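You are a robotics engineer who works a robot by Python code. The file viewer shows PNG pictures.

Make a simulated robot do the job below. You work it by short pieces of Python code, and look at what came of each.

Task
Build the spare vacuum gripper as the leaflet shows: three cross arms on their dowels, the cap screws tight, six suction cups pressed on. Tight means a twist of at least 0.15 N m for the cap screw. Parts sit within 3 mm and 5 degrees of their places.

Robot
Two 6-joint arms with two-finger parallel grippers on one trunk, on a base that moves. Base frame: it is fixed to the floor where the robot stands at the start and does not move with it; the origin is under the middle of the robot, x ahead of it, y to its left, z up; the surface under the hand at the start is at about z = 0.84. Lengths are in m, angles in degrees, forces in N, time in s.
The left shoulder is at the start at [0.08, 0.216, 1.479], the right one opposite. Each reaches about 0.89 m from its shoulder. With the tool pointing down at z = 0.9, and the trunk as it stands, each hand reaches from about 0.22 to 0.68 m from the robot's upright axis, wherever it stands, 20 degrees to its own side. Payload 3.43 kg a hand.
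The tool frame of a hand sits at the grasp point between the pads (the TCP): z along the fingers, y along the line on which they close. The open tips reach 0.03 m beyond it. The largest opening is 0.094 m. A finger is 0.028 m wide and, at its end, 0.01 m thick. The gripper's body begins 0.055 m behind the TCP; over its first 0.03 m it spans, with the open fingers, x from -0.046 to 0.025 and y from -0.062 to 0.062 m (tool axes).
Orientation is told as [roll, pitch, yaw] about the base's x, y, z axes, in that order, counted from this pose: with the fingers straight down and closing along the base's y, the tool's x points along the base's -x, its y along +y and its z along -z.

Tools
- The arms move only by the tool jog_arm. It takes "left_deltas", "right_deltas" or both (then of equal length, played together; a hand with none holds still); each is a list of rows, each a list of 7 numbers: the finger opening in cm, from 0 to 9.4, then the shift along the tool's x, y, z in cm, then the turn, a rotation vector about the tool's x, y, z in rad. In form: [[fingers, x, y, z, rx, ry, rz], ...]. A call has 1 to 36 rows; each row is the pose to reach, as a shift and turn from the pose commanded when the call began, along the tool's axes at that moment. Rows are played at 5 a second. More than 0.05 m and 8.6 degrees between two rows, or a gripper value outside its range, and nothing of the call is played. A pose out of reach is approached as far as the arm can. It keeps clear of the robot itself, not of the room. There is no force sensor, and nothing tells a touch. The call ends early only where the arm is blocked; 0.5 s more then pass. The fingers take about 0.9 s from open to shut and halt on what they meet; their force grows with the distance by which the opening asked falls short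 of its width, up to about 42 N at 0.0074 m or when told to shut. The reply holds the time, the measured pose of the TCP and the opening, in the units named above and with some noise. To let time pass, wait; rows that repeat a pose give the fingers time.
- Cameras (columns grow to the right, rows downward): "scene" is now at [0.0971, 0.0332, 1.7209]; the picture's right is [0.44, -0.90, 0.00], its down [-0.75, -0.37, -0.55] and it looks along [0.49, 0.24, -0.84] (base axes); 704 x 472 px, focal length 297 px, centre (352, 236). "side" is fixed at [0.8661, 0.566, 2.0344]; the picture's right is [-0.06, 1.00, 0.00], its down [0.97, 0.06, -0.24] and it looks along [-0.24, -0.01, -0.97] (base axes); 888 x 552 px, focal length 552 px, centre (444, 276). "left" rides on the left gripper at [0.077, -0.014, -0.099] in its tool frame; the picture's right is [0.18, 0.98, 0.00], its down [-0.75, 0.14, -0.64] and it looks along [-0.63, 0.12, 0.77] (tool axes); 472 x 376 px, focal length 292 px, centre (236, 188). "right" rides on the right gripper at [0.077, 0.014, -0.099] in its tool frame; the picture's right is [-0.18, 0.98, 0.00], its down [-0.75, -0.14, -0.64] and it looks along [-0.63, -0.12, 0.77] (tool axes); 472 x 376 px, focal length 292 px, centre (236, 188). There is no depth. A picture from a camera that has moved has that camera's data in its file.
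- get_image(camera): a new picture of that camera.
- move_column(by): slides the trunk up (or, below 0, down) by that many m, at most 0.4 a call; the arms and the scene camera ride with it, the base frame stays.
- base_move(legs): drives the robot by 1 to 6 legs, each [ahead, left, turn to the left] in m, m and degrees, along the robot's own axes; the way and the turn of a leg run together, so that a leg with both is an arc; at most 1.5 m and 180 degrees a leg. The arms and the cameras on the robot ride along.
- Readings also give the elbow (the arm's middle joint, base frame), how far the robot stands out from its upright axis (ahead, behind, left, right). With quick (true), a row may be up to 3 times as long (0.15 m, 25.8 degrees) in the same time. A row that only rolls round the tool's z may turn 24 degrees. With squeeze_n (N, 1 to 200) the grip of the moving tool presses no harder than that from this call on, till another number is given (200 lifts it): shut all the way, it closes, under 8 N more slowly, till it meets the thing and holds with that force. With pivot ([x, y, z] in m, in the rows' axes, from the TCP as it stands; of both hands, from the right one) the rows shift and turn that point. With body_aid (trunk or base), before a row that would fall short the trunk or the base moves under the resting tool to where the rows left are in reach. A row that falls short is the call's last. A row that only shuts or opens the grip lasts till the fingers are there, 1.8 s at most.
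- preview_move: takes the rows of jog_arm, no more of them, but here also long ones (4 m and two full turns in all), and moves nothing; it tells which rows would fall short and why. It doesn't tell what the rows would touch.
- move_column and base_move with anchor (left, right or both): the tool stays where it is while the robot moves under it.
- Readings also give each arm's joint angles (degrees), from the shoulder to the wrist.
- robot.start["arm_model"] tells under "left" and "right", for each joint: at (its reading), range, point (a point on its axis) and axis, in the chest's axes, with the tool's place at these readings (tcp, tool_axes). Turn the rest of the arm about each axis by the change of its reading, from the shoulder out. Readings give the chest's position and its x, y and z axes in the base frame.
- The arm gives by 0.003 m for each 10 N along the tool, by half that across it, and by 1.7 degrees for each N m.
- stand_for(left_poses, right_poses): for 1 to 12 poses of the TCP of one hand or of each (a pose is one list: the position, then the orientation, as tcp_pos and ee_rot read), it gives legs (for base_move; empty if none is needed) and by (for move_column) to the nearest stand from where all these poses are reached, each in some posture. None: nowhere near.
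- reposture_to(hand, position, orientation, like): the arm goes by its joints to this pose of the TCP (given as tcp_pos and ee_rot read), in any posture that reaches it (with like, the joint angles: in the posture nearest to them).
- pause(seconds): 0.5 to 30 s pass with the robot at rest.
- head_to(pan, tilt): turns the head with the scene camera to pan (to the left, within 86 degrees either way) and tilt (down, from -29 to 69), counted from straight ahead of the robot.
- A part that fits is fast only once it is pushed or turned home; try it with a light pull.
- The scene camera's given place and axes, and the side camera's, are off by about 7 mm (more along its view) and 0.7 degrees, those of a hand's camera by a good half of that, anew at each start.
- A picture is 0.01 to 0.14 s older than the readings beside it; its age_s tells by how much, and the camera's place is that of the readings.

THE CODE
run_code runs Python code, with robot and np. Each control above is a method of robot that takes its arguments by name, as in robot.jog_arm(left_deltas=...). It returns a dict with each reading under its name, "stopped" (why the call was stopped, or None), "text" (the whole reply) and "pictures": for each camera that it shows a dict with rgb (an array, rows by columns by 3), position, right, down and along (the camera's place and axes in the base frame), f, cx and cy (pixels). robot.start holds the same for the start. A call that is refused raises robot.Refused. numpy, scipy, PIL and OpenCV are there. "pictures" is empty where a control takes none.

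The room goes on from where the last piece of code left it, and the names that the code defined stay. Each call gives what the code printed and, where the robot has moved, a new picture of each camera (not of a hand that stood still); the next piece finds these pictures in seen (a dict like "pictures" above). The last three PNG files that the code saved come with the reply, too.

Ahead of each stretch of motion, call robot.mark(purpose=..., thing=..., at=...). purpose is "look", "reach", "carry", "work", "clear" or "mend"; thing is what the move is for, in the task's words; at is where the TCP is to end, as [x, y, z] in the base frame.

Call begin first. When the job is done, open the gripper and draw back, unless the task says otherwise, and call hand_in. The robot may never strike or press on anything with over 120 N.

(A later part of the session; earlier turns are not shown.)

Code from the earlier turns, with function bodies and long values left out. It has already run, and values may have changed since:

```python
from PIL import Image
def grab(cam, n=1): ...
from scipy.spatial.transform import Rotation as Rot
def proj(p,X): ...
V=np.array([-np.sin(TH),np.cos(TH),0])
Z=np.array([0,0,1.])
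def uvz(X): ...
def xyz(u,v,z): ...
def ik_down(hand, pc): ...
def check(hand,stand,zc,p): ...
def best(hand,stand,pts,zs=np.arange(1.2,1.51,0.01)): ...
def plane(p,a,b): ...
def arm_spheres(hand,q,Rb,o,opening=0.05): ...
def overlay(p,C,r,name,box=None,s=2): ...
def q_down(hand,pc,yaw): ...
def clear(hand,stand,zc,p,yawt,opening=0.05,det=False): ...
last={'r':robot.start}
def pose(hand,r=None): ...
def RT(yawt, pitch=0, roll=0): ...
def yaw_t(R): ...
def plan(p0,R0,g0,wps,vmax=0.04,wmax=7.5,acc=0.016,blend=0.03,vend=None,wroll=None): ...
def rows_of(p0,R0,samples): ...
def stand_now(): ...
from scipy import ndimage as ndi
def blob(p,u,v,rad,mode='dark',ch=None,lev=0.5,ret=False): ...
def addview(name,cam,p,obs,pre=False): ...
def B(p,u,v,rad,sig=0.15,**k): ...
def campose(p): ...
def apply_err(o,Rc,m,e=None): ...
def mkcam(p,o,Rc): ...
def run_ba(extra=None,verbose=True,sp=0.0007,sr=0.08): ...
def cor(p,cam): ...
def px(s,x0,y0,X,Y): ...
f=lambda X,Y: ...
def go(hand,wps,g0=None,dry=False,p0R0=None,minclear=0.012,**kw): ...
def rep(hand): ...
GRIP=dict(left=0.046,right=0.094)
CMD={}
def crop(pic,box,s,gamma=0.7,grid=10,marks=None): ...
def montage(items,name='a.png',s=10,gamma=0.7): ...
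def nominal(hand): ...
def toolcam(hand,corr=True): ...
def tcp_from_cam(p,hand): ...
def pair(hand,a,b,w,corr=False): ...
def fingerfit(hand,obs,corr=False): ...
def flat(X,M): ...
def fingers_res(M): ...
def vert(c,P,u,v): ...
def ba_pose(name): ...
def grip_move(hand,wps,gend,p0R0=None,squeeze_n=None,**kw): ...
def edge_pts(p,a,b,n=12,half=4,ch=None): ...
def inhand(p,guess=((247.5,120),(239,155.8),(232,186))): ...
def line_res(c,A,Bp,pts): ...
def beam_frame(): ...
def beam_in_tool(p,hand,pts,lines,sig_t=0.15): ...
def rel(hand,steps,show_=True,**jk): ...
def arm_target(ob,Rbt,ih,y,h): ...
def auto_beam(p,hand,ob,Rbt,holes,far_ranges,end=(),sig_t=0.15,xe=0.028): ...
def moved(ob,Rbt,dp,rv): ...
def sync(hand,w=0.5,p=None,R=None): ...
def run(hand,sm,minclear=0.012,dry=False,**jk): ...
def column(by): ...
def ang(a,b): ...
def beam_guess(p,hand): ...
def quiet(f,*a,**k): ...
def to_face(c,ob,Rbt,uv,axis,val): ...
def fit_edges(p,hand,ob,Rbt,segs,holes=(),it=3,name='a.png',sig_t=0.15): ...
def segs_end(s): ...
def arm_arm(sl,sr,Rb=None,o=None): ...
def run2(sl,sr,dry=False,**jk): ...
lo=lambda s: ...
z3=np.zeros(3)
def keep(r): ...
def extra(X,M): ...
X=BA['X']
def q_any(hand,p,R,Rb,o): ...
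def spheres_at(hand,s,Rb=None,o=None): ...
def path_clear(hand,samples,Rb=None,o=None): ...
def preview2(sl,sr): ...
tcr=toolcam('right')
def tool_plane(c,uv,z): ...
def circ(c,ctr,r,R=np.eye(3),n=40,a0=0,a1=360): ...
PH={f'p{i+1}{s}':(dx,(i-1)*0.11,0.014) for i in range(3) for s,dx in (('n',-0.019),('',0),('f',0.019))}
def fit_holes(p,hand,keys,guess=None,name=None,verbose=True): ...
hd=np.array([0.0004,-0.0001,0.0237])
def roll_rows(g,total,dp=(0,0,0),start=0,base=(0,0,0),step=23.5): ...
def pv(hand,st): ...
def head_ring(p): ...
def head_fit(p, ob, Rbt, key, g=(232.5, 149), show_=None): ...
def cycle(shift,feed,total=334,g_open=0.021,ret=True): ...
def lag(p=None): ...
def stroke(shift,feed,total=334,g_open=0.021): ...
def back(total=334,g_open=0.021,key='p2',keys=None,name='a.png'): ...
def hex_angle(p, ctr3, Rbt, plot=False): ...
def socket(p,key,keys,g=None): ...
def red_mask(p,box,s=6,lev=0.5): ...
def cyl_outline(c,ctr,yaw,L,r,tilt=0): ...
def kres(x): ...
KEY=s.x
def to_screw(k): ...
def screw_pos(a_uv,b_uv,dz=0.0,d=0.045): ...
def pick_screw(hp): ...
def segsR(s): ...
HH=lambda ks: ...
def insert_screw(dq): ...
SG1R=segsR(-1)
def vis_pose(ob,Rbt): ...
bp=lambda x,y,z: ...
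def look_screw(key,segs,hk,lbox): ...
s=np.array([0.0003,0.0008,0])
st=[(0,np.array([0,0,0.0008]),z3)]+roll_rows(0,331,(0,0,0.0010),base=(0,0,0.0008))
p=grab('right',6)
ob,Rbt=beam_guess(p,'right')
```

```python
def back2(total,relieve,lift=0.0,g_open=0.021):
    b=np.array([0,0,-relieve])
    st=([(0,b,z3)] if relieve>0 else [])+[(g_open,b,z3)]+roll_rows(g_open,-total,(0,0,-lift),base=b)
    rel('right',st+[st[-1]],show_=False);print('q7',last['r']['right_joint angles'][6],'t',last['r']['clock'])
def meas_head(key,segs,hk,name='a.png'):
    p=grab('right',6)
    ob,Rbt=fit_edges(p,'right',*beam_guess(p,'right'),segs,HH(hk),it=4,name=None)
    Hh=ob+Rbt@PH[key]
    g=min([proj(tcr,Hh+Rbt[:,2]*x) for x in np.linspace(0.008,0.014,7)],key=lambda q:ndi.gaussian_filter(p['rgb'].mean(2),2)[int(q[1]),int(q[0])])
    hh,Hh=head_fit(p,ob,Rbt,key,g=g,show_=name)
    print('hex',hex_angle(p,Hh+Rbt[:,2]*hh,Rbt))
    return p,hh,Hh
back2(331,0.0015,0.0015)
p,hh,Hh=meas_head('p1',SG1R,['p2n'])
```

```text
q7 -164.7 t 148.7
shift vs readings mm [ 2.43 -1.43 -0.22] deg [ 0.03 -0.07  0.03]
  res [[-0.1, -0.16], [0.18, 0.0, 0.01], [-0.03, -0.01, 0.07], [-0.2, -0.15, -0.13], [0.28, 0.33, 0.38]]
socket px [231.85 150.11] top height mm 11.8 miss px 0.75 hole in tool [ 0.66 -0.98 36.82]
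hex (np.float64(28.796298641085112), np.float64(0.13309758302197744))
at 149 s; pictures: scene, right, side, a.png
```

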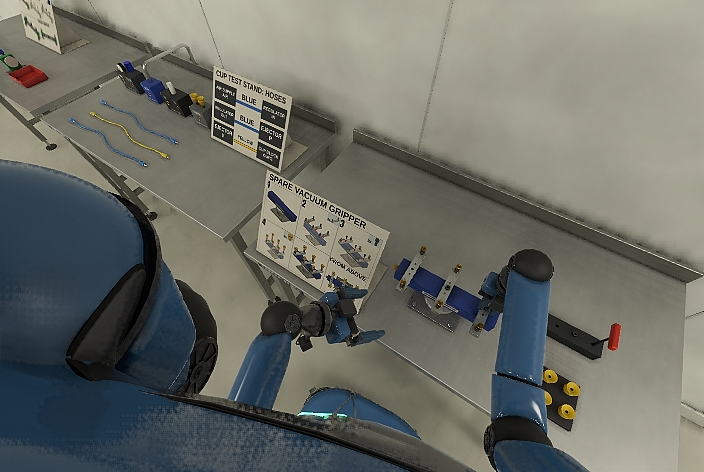

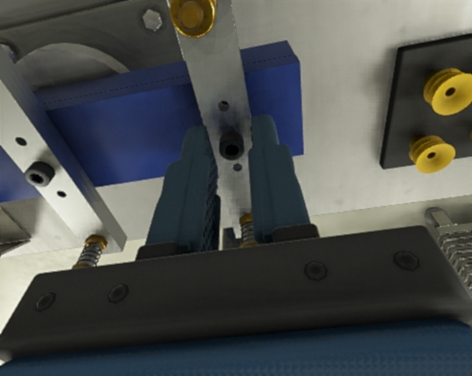

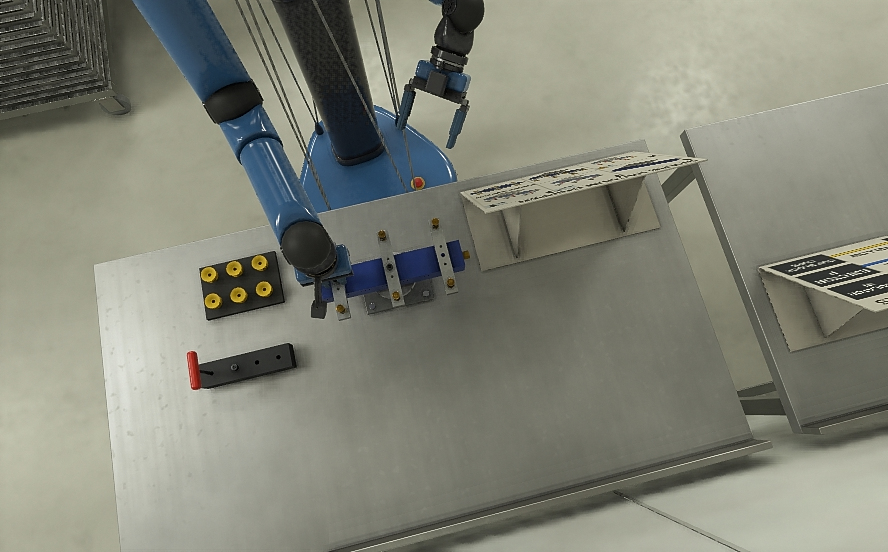

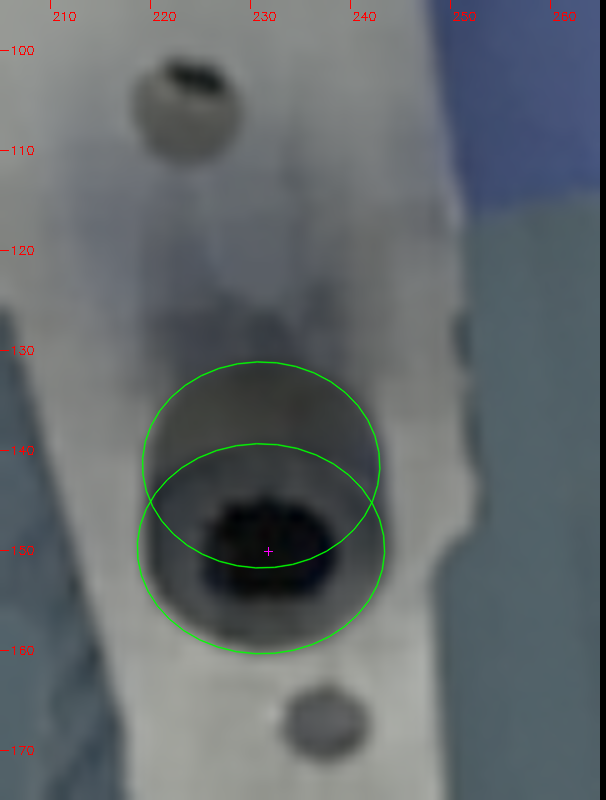

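```python
st=cycle([0.0005,-0.0006,0.0011],0.00115,331);rel('right',st,show_=False)
st=cycle([0,0,0],0.00115,331);rel('right',st+[st[-1]])
p,hh,Hh=meas_head('p1',SG1R,['p2n'])
```

```text
t 163.7 right uvz [0.6965 0.1361 0.9913] rot [0.3, -0.1, -162.3] yaw_t -179.7 open 0.0205 q [-8.5, 13.4, 0.0, 89.4, -0.2, -103.0, -164.5] chest 1.5072
shift vs readings mm [ 1.57 -0.37  0.78] deg [ 0.07 -0.07 -0.02]
  res [[-0.08, -0.2], [0.89, 0.02, 0.02], [-0.16, -0.01, 0.09], [-0.14, -0.16, -0.18], [0.18, 0.27, 0.4]]
socket px [234.08 152.81] top height mm 9.4 miss px 0.93 hole in tool [-0.32 -0.16 33.17]
hex (np.float64(3.8447239830391364), np.float64(0.4659981257902253))
at 164 s; pictures: scene, right, side, a.png
```

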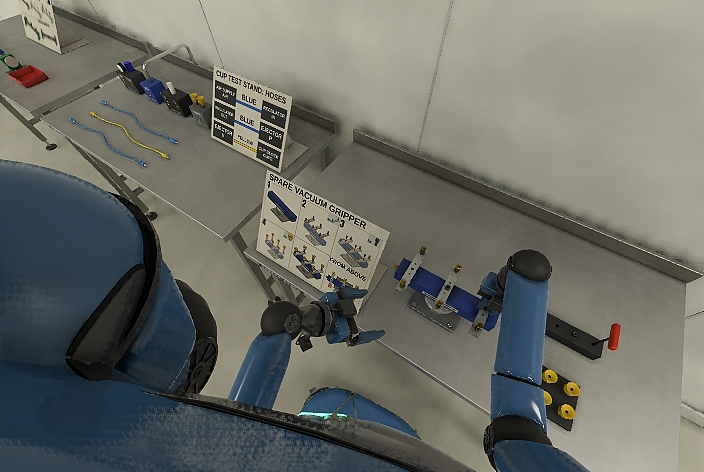

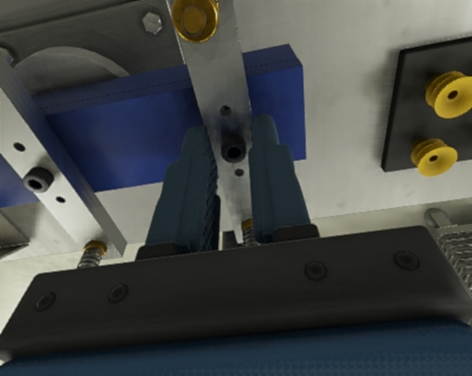

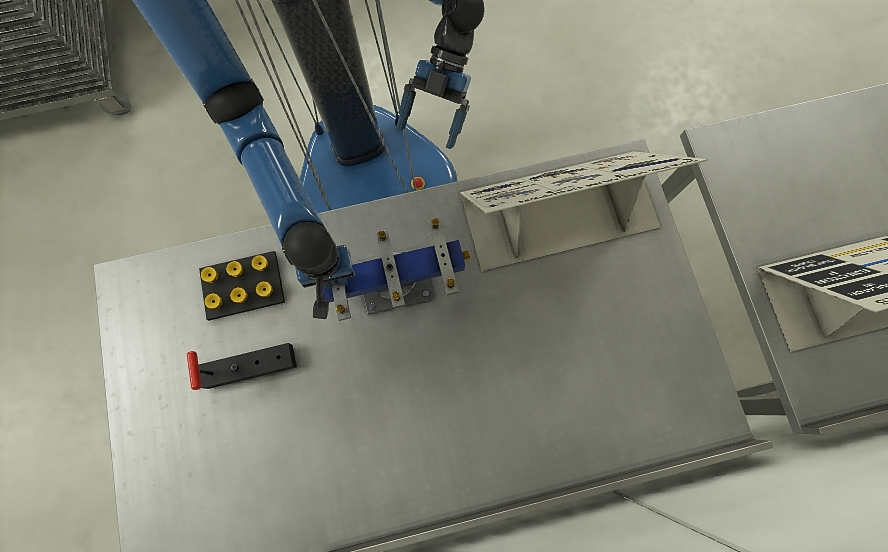

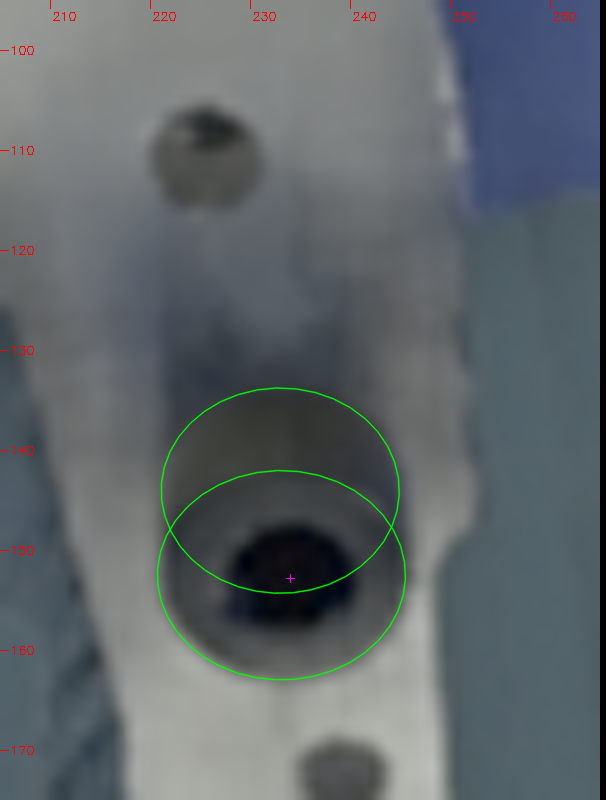

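```python
st=cycle([-0.0002,0,0],0.00115,331,ret=False);st+=[st[-1],(0.024,st[-1][1],st[-1][2])]
rel('right',st)
p=grab('right',6);print('lag',lag(p))
montage([(p,(205,105,265,175),[circ(tcr,hd,0.006)])],'b.png',s=10,gamma=0.5)
s_=X['s1'];p0,Rr=CMD['right'];hs=np.r_[s_[:2],0.9305]-0.003*V;y0=yaw_t(Rr)%360;print(y0)
sm=plan(p0,Rr,GRIP['right'],[(np.r_[p0[:2],1.04],RT(y0+35),0.028),(xyz(0.74,0.07,1.045),RT(y0+110),0.028),(xyz(0.795,-0.07,1.03),RT(y0+215),0.028),(np.r_[hs[:2],0.985]+0.008*V,RT(90.3),0.028),(hs,RT(90.3),0.028)],blend=0.02,vmax=0.042,wmax=21,acc=0.013,vend=0.003)
sm+=[sm[-1]]
for a in sm: print(np.round(uvz(a[0]),3),round(yaw_t(a[1])))
run('right',sm,dry=True)
```

```text
t 168.5 right uvz [0.6932 0.1338 0.9902] rot [-0.1, 0.3, -133.6] yaw_t -151.0 open 0.0237 q [-8.2, 12.8, 0.0, 90.2, 0.3, -102.8, 166.7] chest 1.5072
lag [-0.3  -0.28]
209.30122621744158
[0.696 0.136 0.998] -146
[0.696 0.136 1.013] -135
[0.697 0.134 1.035] -118
[0.707 0.119 1.041] -97
[0.719 0.101 1.043] -76
[0.731 0.083 1.044] -55
[0.743 0.061 1.044] -34
[0.754 0.034 1.041] -14
[0.765 0.006 1.038] 7
[ 0.776 -0.022  1.035] 28
[ 0.787 -0.049  1.032] 49
[ 0.797 -0.077  1.021] 69
[ 0.804 -0.102  0.993] 85
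[ 0.806 -0.112  0.966] 90
[ 0.806 -0.115  0.945] 90
[ 0.806 -0.117  0.933] 90
[ 0.806 -0.118  0.93 ] 90
[ 0.806 -0.118  0.93 ] 90
{'n': 18, 'clear': 0.223, 'row': 3, 'sph': 51, 'elbow': (41, 95), 'q6min': -110.6, 'q7': (-104, 162)}
right hand would fall short: row 11, 12, 13, 14, 15, 16, 17, 18 (row 11: joint 6 at its end (1 is at the shoulder); short by 0.011 m and 132.0 degrees; another posture of the arm reaches the last pose; with body_aid the robot looks for a place from which the rows are in reach)
at 168 s; pictures: scene, right, side, b.png
```

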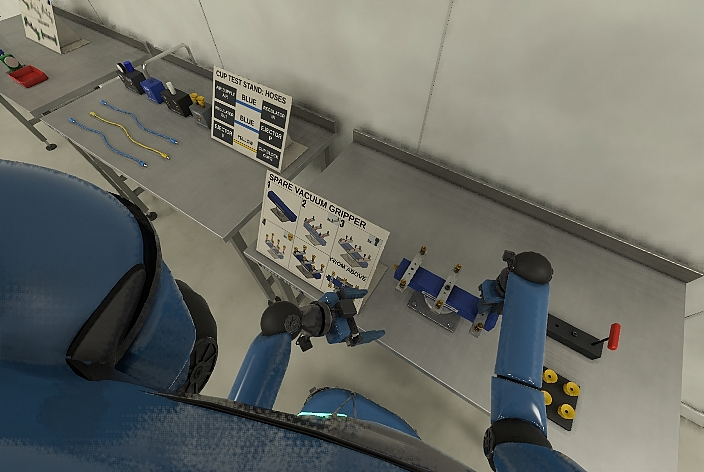

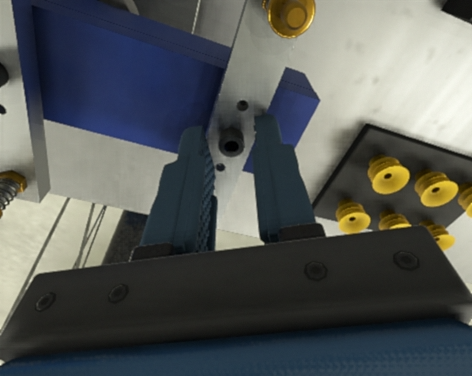

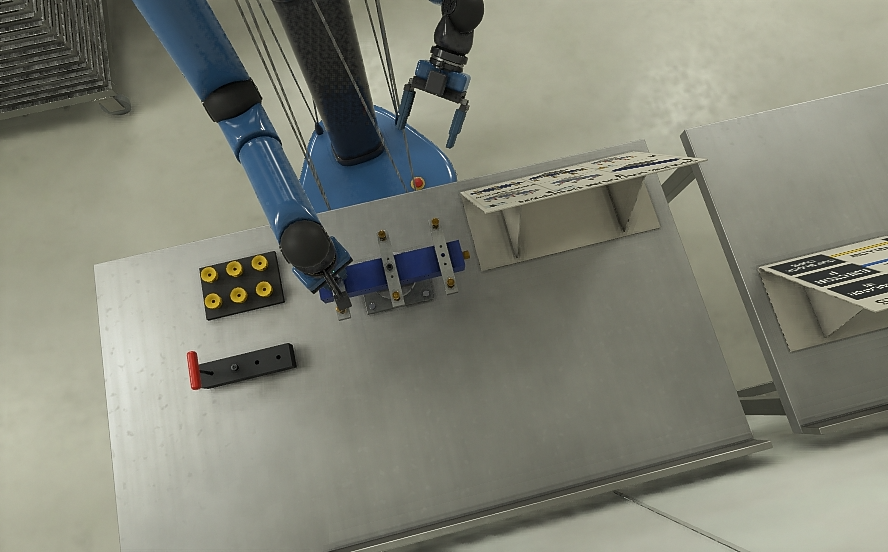

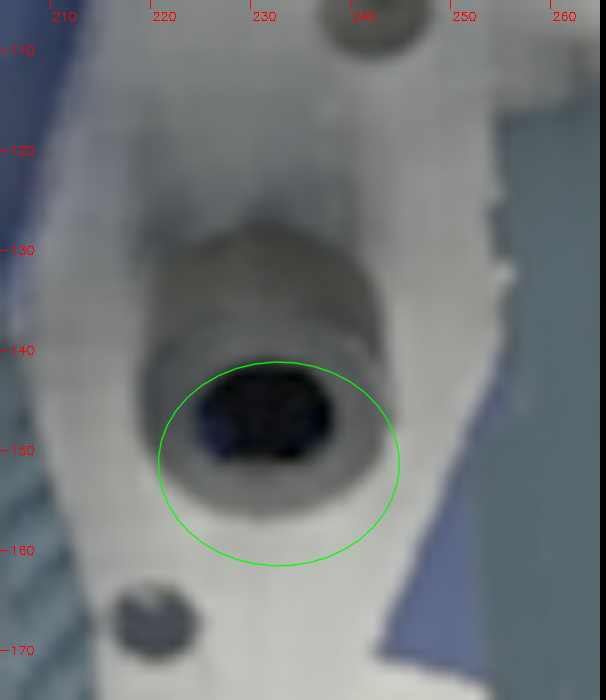

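```python
def rows_of(p0,R0,samples):
    out=[];prev=np.zeros(3)
    for p,R,g in samples:
        rv=Rot.from_matrix(R0.T@R).as_rotvec();a=np.linalg.norm(rv)
        if a>1e-6:
            rv=min([rv/a*(a+2*np.pi*k) for k in (-1,0,1)],key=lambda x:np.linalg.norm(x-prev))
        prev=rv
        out.append([float(np.clip(g*100,0,9.4))]+list(map(float,R0.T@(p-p0)*100))+list(map(float,rv)))
    return out
p=grab('right',12)
ob,Rbt,oo=fit_holes(p,'right',['p1n','p1f'],name='a.png')
Hh=ob+Rbt@PH['p1']
hh,Hh=head_fit(p,ob,Rbt,'p1',g=(231.5,146),show_='b.png')
b=blob(p,231.5,146,6.0);b=blob(p,*b,6.0)
c3=tool_plane(tcr,b,(Hh+Rbt[:,2]*0.0083)[2]);print(c3,hex_angle(p,c3,Rbt))
HEX={'p2':43}
run('right',sm,dry=True)
```

```text
shift vs readings mm [ 16.98   3.05 -12.61] deg [-0.07 -0.   -4.82]
  res [[1.28, 0.16], [-1.08, -0.11]]
socket px [231.48 146.43] top height mm 4.0 miss px 6.59 hole in tool [ 9.78 -1.98 18.57]
[0.0117 0.0014 0.0103] (np.float64(44.71616646441137), np.float64(0.43478318340626537))
{'n': 18, 'clear': 0.223, 'row': 3, 'sph': 51, 'elbow': (41, 95), 'q6min': -110.6, 'q7': (-104, 162)}
every row is in reach
at 168 s; pictures: scene, side, a.png, b.png
```

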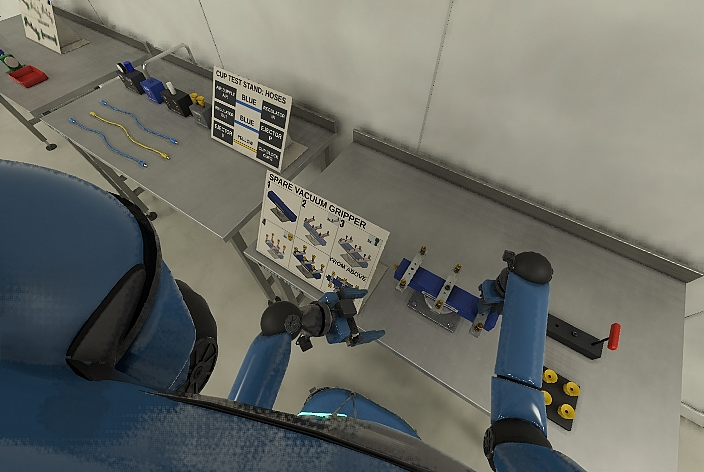

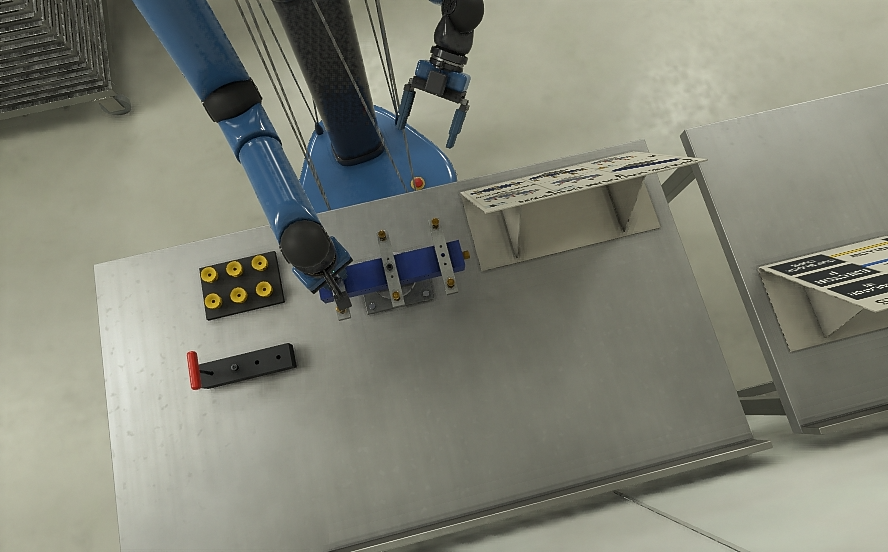

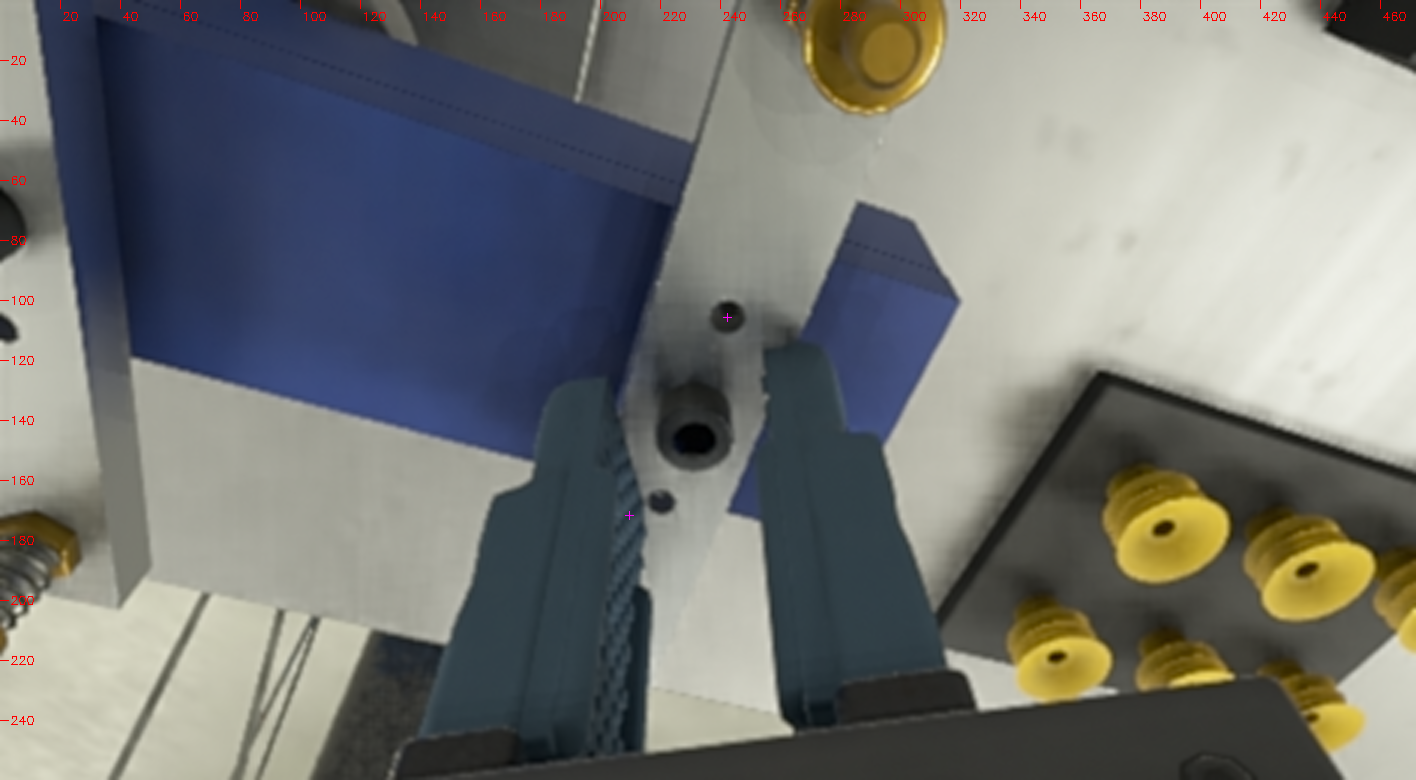

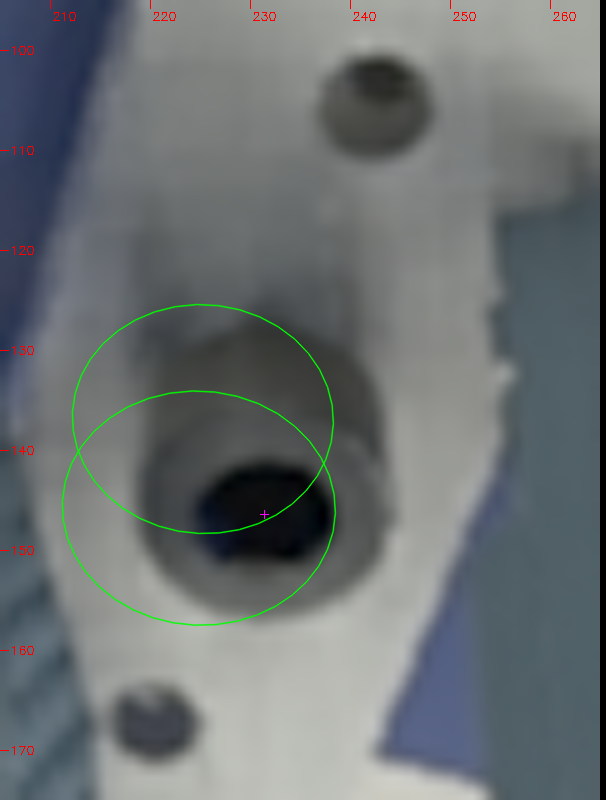

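```python
pts=[(np.array(PH['p1f']),blob(p,242.3,105.7,6),0.3),(np.array(PH['p1n']),blob(p,220.5,167.2,5),0.3)]
ob,Rbt=beam_in_tool(p,'right',pts,[])
hh,Hh=head_fit(p,ob,Rbt,'p1',g=(231.5,146))
c3=tool_plane(tcr,b,(Hh+Rbt[:,2]*0.0083)[2]);print(c3,hex_angle(p,c3,Rbt),hex_angle(p,c3,beam_guess(p,'right')[1]))
PHEX1=(p,c3,Rbt)
robot.mark(purpose='reach',thing='third cap screw',at=list(np.r_[s_[:2],0.907]))
try:
    run('right',sm)
    p=grab('right',8)
    Image.fromarray(crop(p,(130,0,340,220),5,0.6,20)).save('a.png')
except robot.Refused as e: print('refused',e)
```

```text
shift vs readings mm [ 6.08  0.47 -0.86] deg [-0.01 -0.01 -1.79]
  res [[-0.42, -0.07], [0.49, 0.11]]
socket px [231.48 146.43] top height mm 6.8 miss px 2.69 hole in tool [ 3.83 -1.46 30.45]
[ 0.0045 -0.      0.0221] (np.float64(44.04228419020415), np.float64(0.5295211004892467)) (np.float64(42.25239088629579), np.float64(0.5294301524741994))
{'n': 18, 'clear': 0.223, 'row': 3, 'sph': 51, 'elbow': (41, 95), 'q6min': -110.6, 'q7': (-104, 162)}
refused row 2 steps farther than a row can; nothing moved
at 168 s; pictures: scene, side
```

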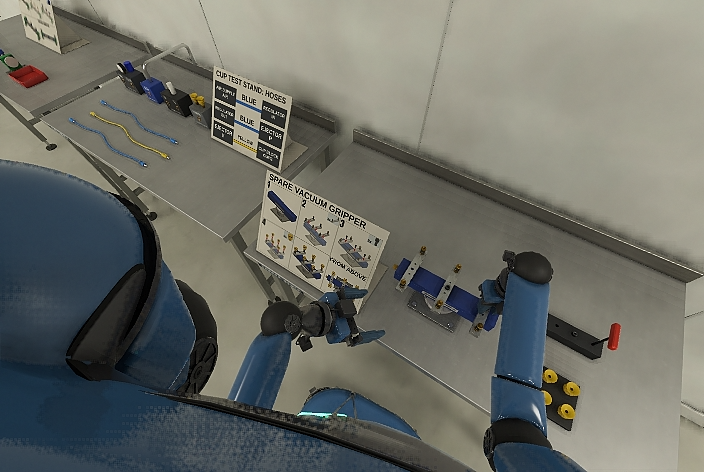

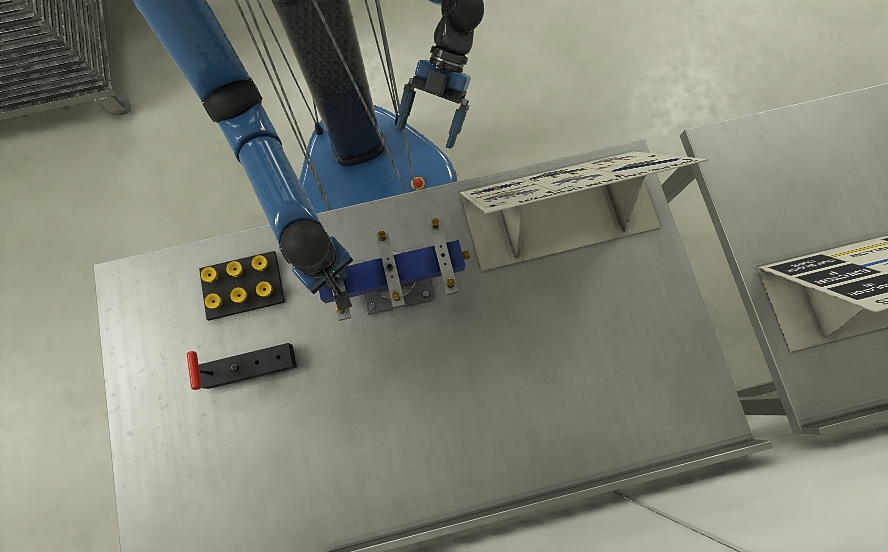

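```python
HEX['p1']=42
sm=plan(p0,Rr,GRIP['right'],[(np.r_[p0[:2],1.04],RT(y0+30),0.028),(xyz(0.74,0.07,1.045),RT(y0+100),0.028),(xyz(0.795,-0.07,1.03),RT(y0+200),0.028),(np.r_[hs[:2],0.975]+0.006*V,RT(88),0.028),(hs,RT(90.3),0.028)],blend=0.03,vmax=0.04,wmax=8.45,acc=0.022,vend=0.004)
sm+=[sm[-1]]
print(len(sm));print([(np.round(uvz(a[0]),3).tolist(),round(yaw_t(a[1]))) for a in sm])
if len(sm)<=36:
    run('right',sm)
    p=grab('right',8)
    Image.fromarray(crop(p,(130,0,340,220),5,0.6,20)).save('a.png')
```

```text
33
[([0.696, 0.136, 0.997], -147), ([0.696, 0.136, 1.01], -140), ([0.696, 0.136, 1.023], -131), ([0.696, 0.135, 1.035], -123), ([0.699, 0.13, 1.04], -115), ([0.705, 0.122, 1.041], -106), ([0.71, 0.114, 1.042], -98), ([0.715, 0.107, 1.042], -90), ([0.721, 0.099, 1.043], -81), ([0.726, 0.091, 1.043], -73), ([0.731, 0.083, 1.044], -65), ([0.736, 0.075, 1.045], -56), ([0.741, 0.066, 1.044], -48), ([0.746, 0.055, 1.043], -40), ([0.751, 0.043, 1.042], -31), ([0.755, 0.031, 1.041], -23), ([0.76, 0.02, 1.04], -15), ([0.764, 0.008, 1.038], -6), ([0.769, -0.004, 1.037], 2), ([0.774, -0.015, 1.036], 10), ([0.778, -0.027, 1.035], 19), ([0.783, -0.039, 1.033], 27), ([0.787, -0.05, 1.032], 35), ([0.792, -0.062, 1.031], 44), ([0.796, -0.073, 1.025], 52), ([0.798, -0.082, 1.014], 60), ([0.801, -0.091, 1.002], 69), ([0.803, -0.1, 0.991], 77), ([0.805, -0.108, 0.976], 85), ([0.806, -0.114, 0.953], 89), ([0.806, -0.117, 0.934], 90), ([0.806, -0.118, 0.93], 90), ([0.806, -0.118, 0.93], 90)]
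{'n': 33, 'clear': 0.228, 'row': 5, 'sph': 51, 'elbow': (41, 96), 'q6min': -110.7, 'q7': (-104, 163)}
t 175.3 right uvz [ 0.8081 -0.1185  0.9298] rot [0.0, -0.2, 107.6] yaw_t 90.2 open 0.0277 q [21.7, 36.7, 0.0, 41.2, 0.2, -78.0, -104.5] chest 1.5072
at 175 s; pictures: scene, right, side, a.png
```

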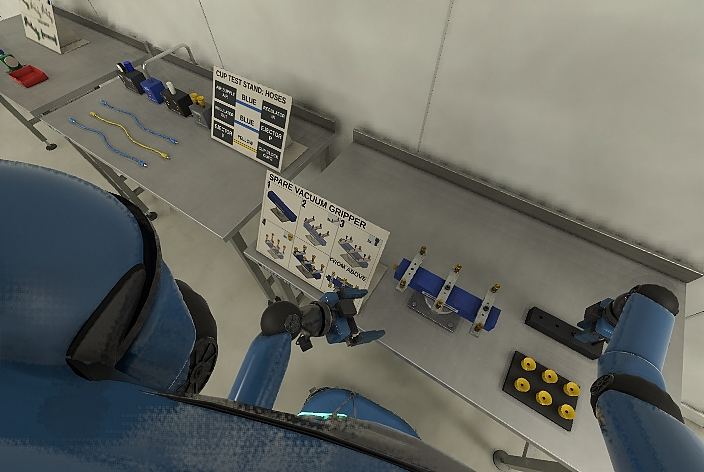

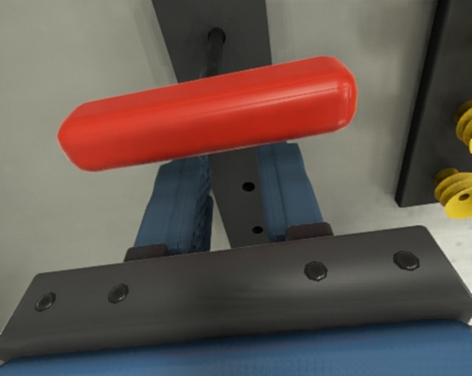

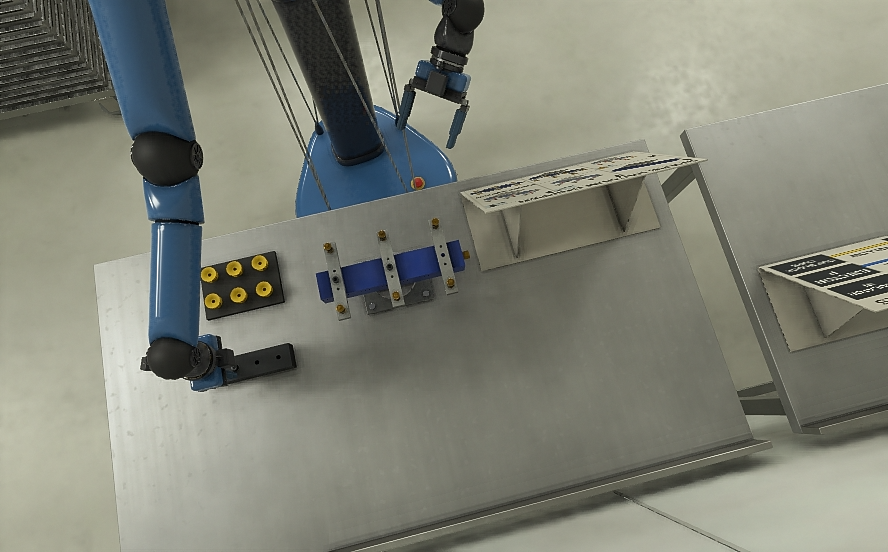

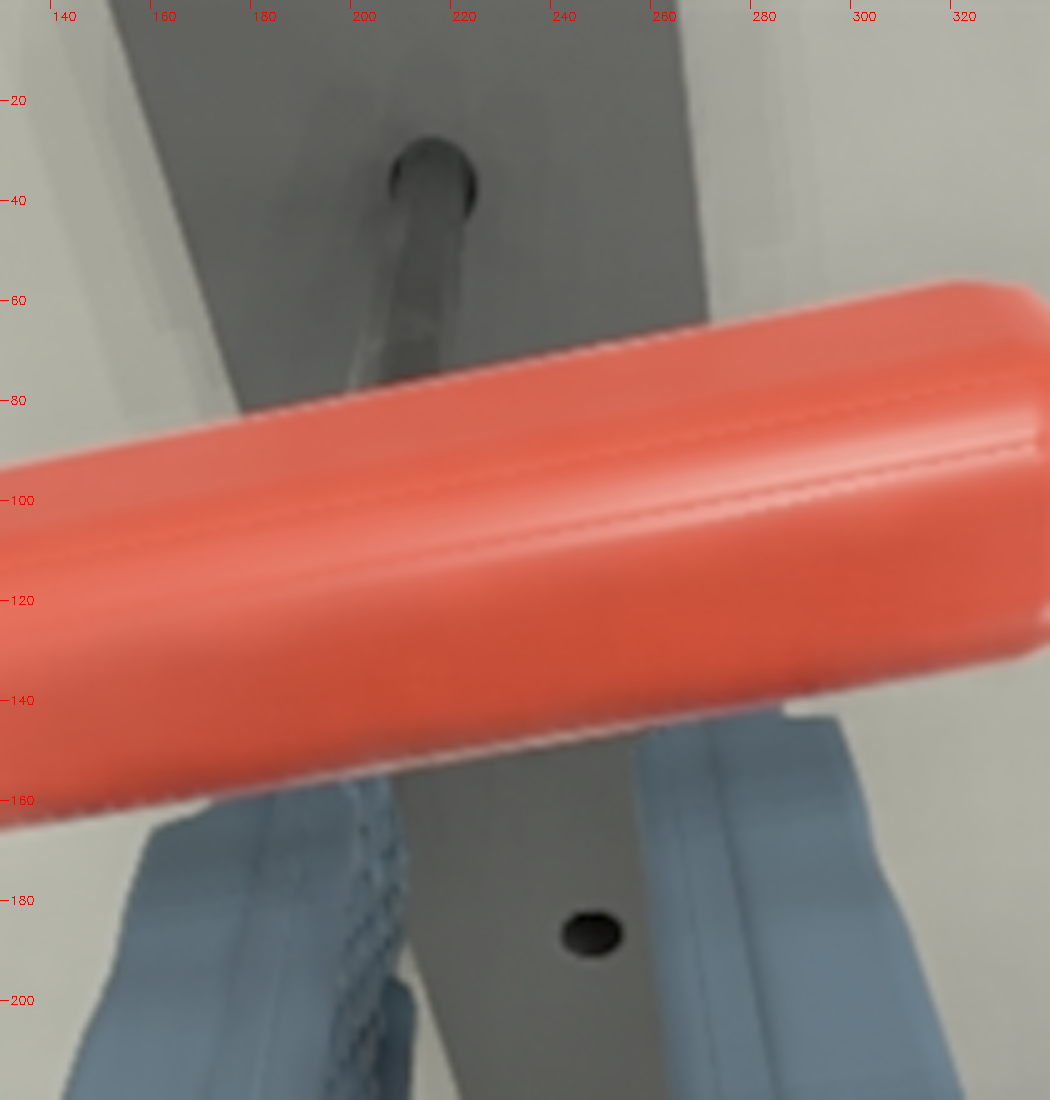

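```python
a=blob(p,248.3,186.5,6);a=blob(p,*a,6);b=blob(p,257.5,229.7,5);b=blob(p,*b,5);print(a,b)
t,R=tcp_from_cam(p,'right');nrm=R.T@Z;print(nrm)
A=screw_pos(a,b);B=tool_plane(tcr,b,A[2]);print(A,B,2*A-B)
Kh=tool_plane(tcr,(216.6,37.0),A[2]);print('keyhole',Kh,np.linalg.norm(Kh-A),np.linalg.norm(Kh-B))
for z in np.arange(0.050,0.058,0.001):
    A_,B_,K_=[tool_plane(tcr,q,z) for q in (a,b,(216.6,37.0))];print(z,np.round(A_*1e3,2),np.round([np.linalg.norm(A_-B_)*1e3,np.linalg.norm(A_-K_)*1e3],2))
print([ (k,np.round(uvz(X[k]),4)) for k in X if k[0] in 'sk'], KEY)
print('by readings',R.T@(X['s1']-t),R.T@(X['s2']-t))
montage([(p,(195,15,240,60),[(216.6,37.0),circ(tcr,Kh,0.004)])],'a.png',s=14,gamma=0.5)
```

```text
[248.6033 186.8147] [257.6875 230.0092]
[-0.0052  0.0026 -1.    ]
[-0.0495  0.0013  0.0548] [-0.0945  0.0015  0.0548] [-0.0045  0.0012  0.0548]
keyhole [0.046  0.0008 0.0548] 0.09550633067440405 0.140520649756594
0.05 [-45.51   1.74  50.  ] [43.61 92.53]
0.051000000000000004 [-46.34   1.65  51.  ] [43.9  93.15]
0.052000000000000005 [-47.17   1.57  52.  ] [44.2  93.77]
0.053000000000000005 [-48.     1.48  53.  ] [44.49 94.39]
0.054000000000000006 [-48.84   1.39  54.  ] [44.78 95.01]
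0.05500000000000001 [-49.67   1.3   55.  ] [45.07 95.63]
0.05600000000000001 [-50.5    1.22  56.  ] [45.37 96.25]
0.05700000000000001 [-51.33   1.13  57.  ] [45.66 96.87]
[('s1', array([ 0.8064, -0.1145,  0.8838])), ('s2', array([ 0.8059, -0.0696,  0.8838])), ('s3', array([ 0.8058, -0.0245,  0.8838]))] [0.8186 0.0847 0.9599 0.0207 0.072  0.0086 0.0431]
by readings [-0.0033  0.001   0.0473] [-0.0482  0.0014  0.0475]
at 175 s; pictures: a.png
```

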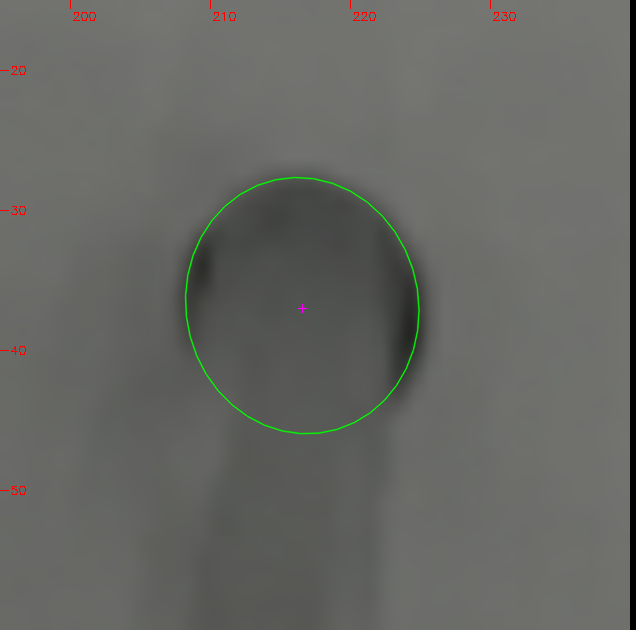

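```python
PKEY=p
hp=np.array([-0.0040,0.0011,0.0466]);dq=hp-np.array([0.0,0,0.0236])
rel('right',[(0.028,dq*[0.6,0.6,0.3],z3),(0.026,dq*[1,1,0.65],z3),(0.024,dq*[1,1,0.9],z3),(0.024,dq,z3),(0.024,dq,z3)])
p=grab('right',8);PKEY2=p
Image.fromarray(crop(p,(130,0,340,220),5,0.6,20,[circ(tcr,np.array([0,0,0.0236]),0.0062)])).save('a.png')
```

```text
t 176.4 right uvz [ 0.8045 -0.1136  0.9069] rot [0.0, -0.2, 107.5] yaw_t 90.1 open 0.0239 q [21.4, 38.9, 0.0, 32.6, 0.2, -71.5, -104.1] chest 1.5072
at 176 s; pictures: scene, right, side, a.png
```

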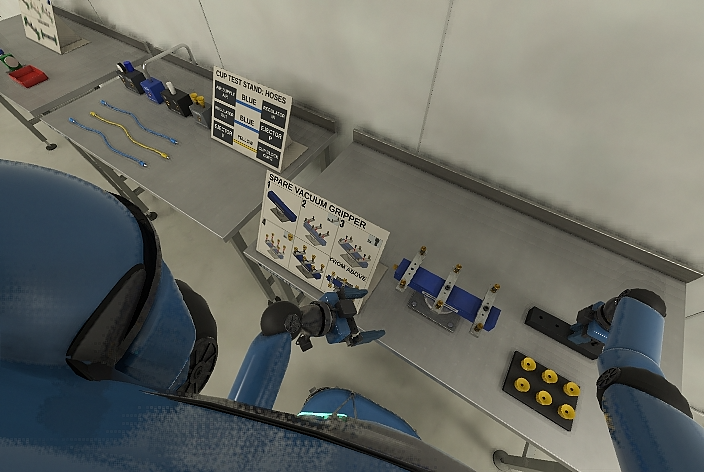

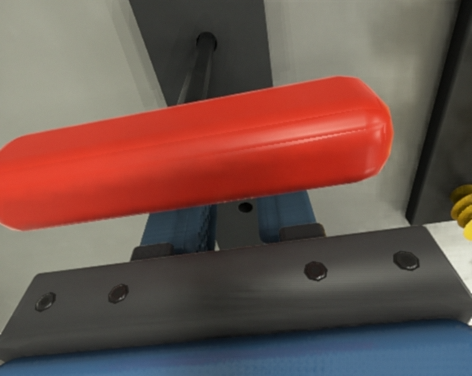

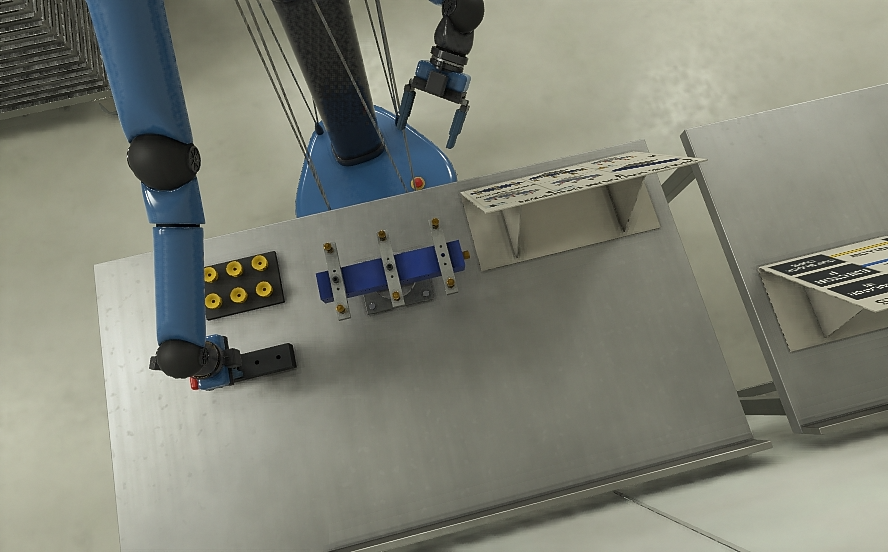

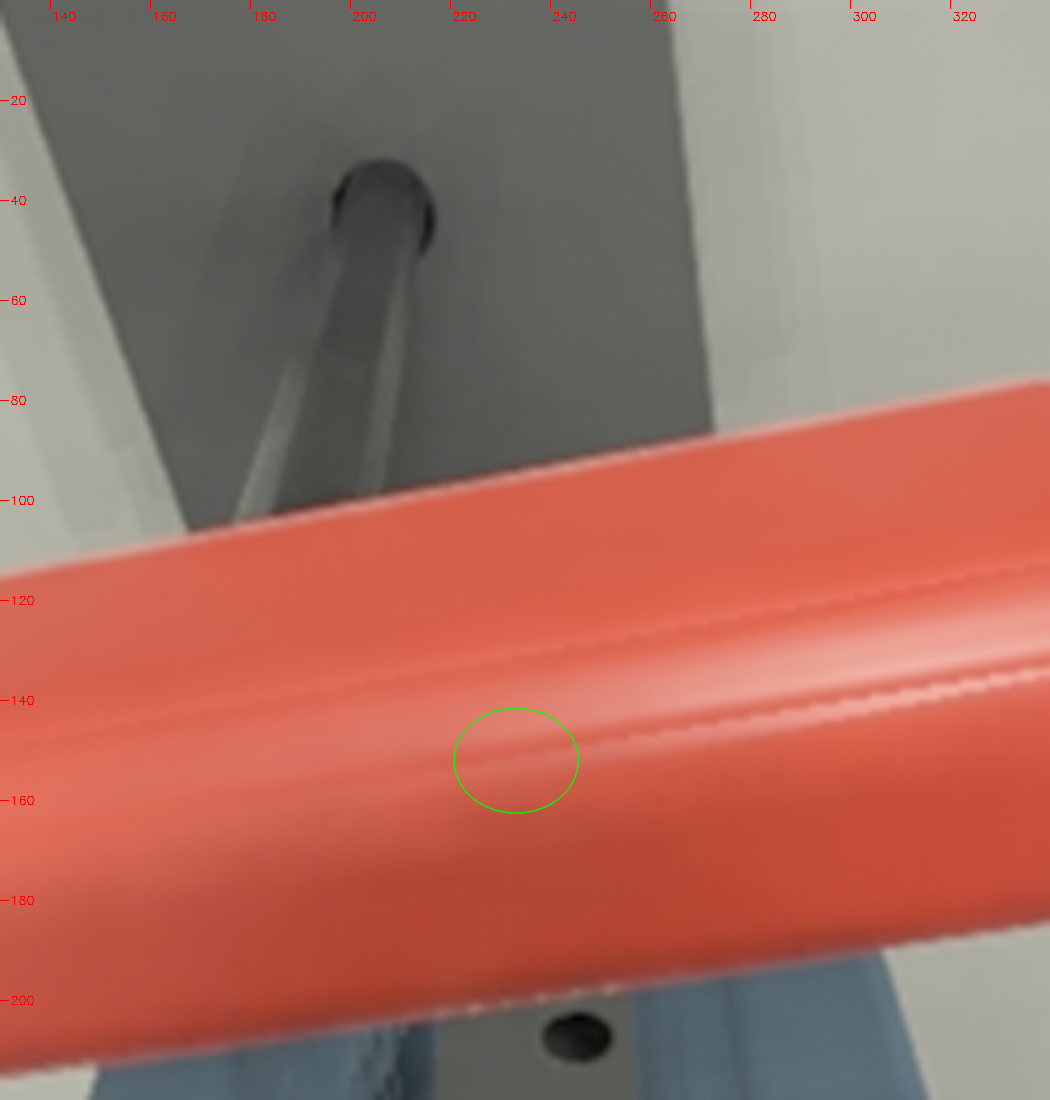

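```python
a=blob(p,245.5,207.5,7);a=blob(p,*a,7);print(a)
for z in np.arange(0.029,0.035,0.001):
    A_,K_=[tool_plane(tcr,q,z) for q in (a,(206.6,43.2))];d=np.linalg.norm(A_-K_);print(round(z,4),np.round(A_*1e3,2),np.round(K_*1e3,2),round(d*1e3,2),np.round((A_+(K_-A_)*45/95.2)*1e3,2))
montage([(p,(185,20,230,65),[(206.6,43.2),circ(tcr,tool_plane(tcr,(206.6,43.2),0.0316),0.0041)])],'a.png',s=14,gamma=0.5)
```

```text
[245.7041 207.4487]
0.029 [-43.85  -0.7   29.  ] [49.99 -1.35 29.  ] 93.84 [ 0.51 -1.   29.  ]
0.03 [-44.8   -0.82  30.  ] [49.77 -1.47 30.  ] 94.57 [-0.1  -1.13 30.  ]
0.031 [-45.76  -0.94  31.  ] [49.54 -1.6  31.  ] 95.3 [-0.71 -1.25 31.  ]
0.032 [-46.71  -1.06  32.  ] [49.32 -1.73 32.  ] 96.04 [-1.32 -1.37 32.  ]
0.033 [-47.67  -1.18  33.  ] [49.1  -1.85 33.  ] 96.77 [-1.93 -1.5  33.  ]
0.034 [-48.62  -1.3   34.  ] [48.87 -1.98 34.  ] 97.5 [-2.54 -1.62 34.  ]
0.035 [-49.58  -1.42  35.  ] [48.65 -2.1  35.  ] 98.23 [-3.15 -1.74 35.  ]
at 176 s; pictures: a.png
```

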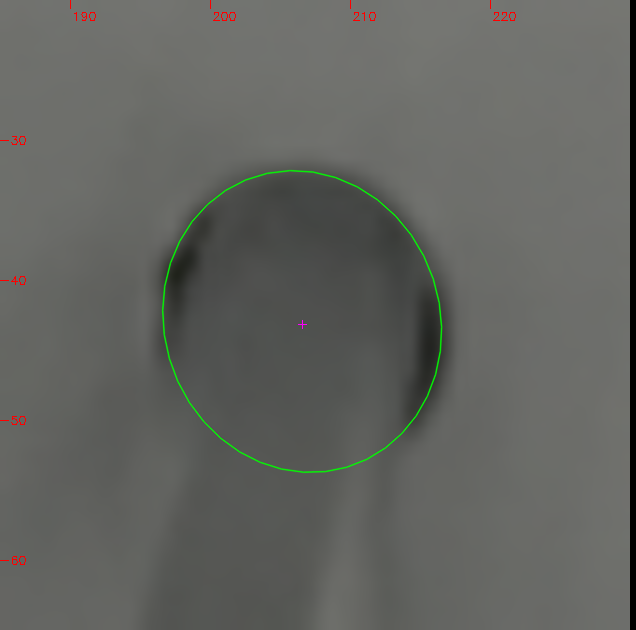

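```python
dq=np.array([-0.0005,-0.0008,-0.0003])
rel('right',[(0.022,dq,z3),(0,dq,z3)])
p=grab('right',4);sync('right',0.3,*tcp_from_cam(p,'right'))
H3=X['h3'].copy();print(uvz(H3))
for z in (0.990,1.015):
    print(z,[(y,path_clear('right',[(np.r_[H3[:2],z],RT(y),0.021)])['clear']) for y in (210,200,180,90,0,-20,-30,-40,-50,-60,-70,-80,-90,-100,-110,-120)])
p0,Rr=CMD['right']
sm=plan(p0,Rr,0,[(np.r_[p0[:2],0.945],Rr,0),(np.r_[p0[:2],1.0]+0.012*V,RT(93),0),(xyz(0.80,0.03,1.062),RT(125),0),(xyz(0.74,0.28,1.066),RT(185),0),(np.r_[H3[:2],1.055],RT(203),0),(np.r_[H3[:2],1.0165],RT(204),0)],blend=0.018,vmax=0.042,wmax=8.2,acc=0.012,vend=0.003)
sm+=[sm[-1]]
print([(np.round(uvz(a[0]),3).tolist(),round(yaw_t(a[1]))) for a in sm]);run('right',sm,dry=True)
```

```text
t 177.3 right uvz [ 0.8052 -0.1135  0.9073] rot [0.0, -0.2, 107.5] yaw_t 90.1 open 0.012 q [21.2, 39.1, 0.0, 32.4, 0.2, -71.5, -104.0] chest 1.5072
meas-cmd mm [ 0.6  0.4 -0.5] deg [ 0.21  0.11 -0.19]
[0.6932 0.3551 0.9453]
0.99 [(210, 0.022), (200, 0.021), (180, 0.02), (90, 0.027), (0, 0.021), (-20, 0.025), (-30, 0.027), (-40, 0.014), (-50, 0.002), (-60, -0.008), (-70, -0.017), (-80, -0.005), (-90, 0.01), (-100, 0.024), (-110, 0.038), (-120, 0.033)]
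1.015 [(210, 0.022), (200, 0.021), (180, 0.021), (90, 0.029), (0, 0.021), (-20, 0.026), (-30, 0.03), (-40, 0.026), (-50, 0.014), (-60, 0.005), (-70, 0.001), (-80, 0.007), (-90, 0.017), (-100, 0.029), (-110, 0.039), (-120, 0.034)]
[([0.806, -0.113, 0.916], 90), ([0.806, -0.113, 0.936], 90), ([0.806, -0.108, 0.967], 91), ([0.806, -0.093, 1.002], 95), ([0.804, -0.061, 1.019], 103), ([0.803, -0.028, 1.034], 111), ([0.801, 0.005, 1.05], 119), ([0.798, 0.038, 1.062], 127), ([0.79, 0.071, 1.063], 135), ([0.782, 0.105, 1.063], 143), ([0.774, 0.139, 1.064], 151), ([0.766, 0.172, 1.064], 159), ([0.758, 0.206, 1.065], -193), ([0.75, 0.24, 1.065], -185), ([0.741, 0.273, 1.066], -177), ([0.723, 0.307, 1.062], -169), ([0.705, 0.336, 1.058], -161), ([0.695, 0.353, 1.048], -157), ([0.693, 0.355, 1.031], -156), ([0.693, 0.355, 1.019], -156), ([0.693, 0.355, 1.016], -156), ([0.693, 0.355, 1.016], -156)]
{'n': 22, 'clear': 0.021, 'row': 19, 'sph': 38, 'elbow': (36, 81), 'q6min': -108.3, 'q7': (-165, -104)}
every row is in reach
at 177 s; pictures: scene, right, side
```

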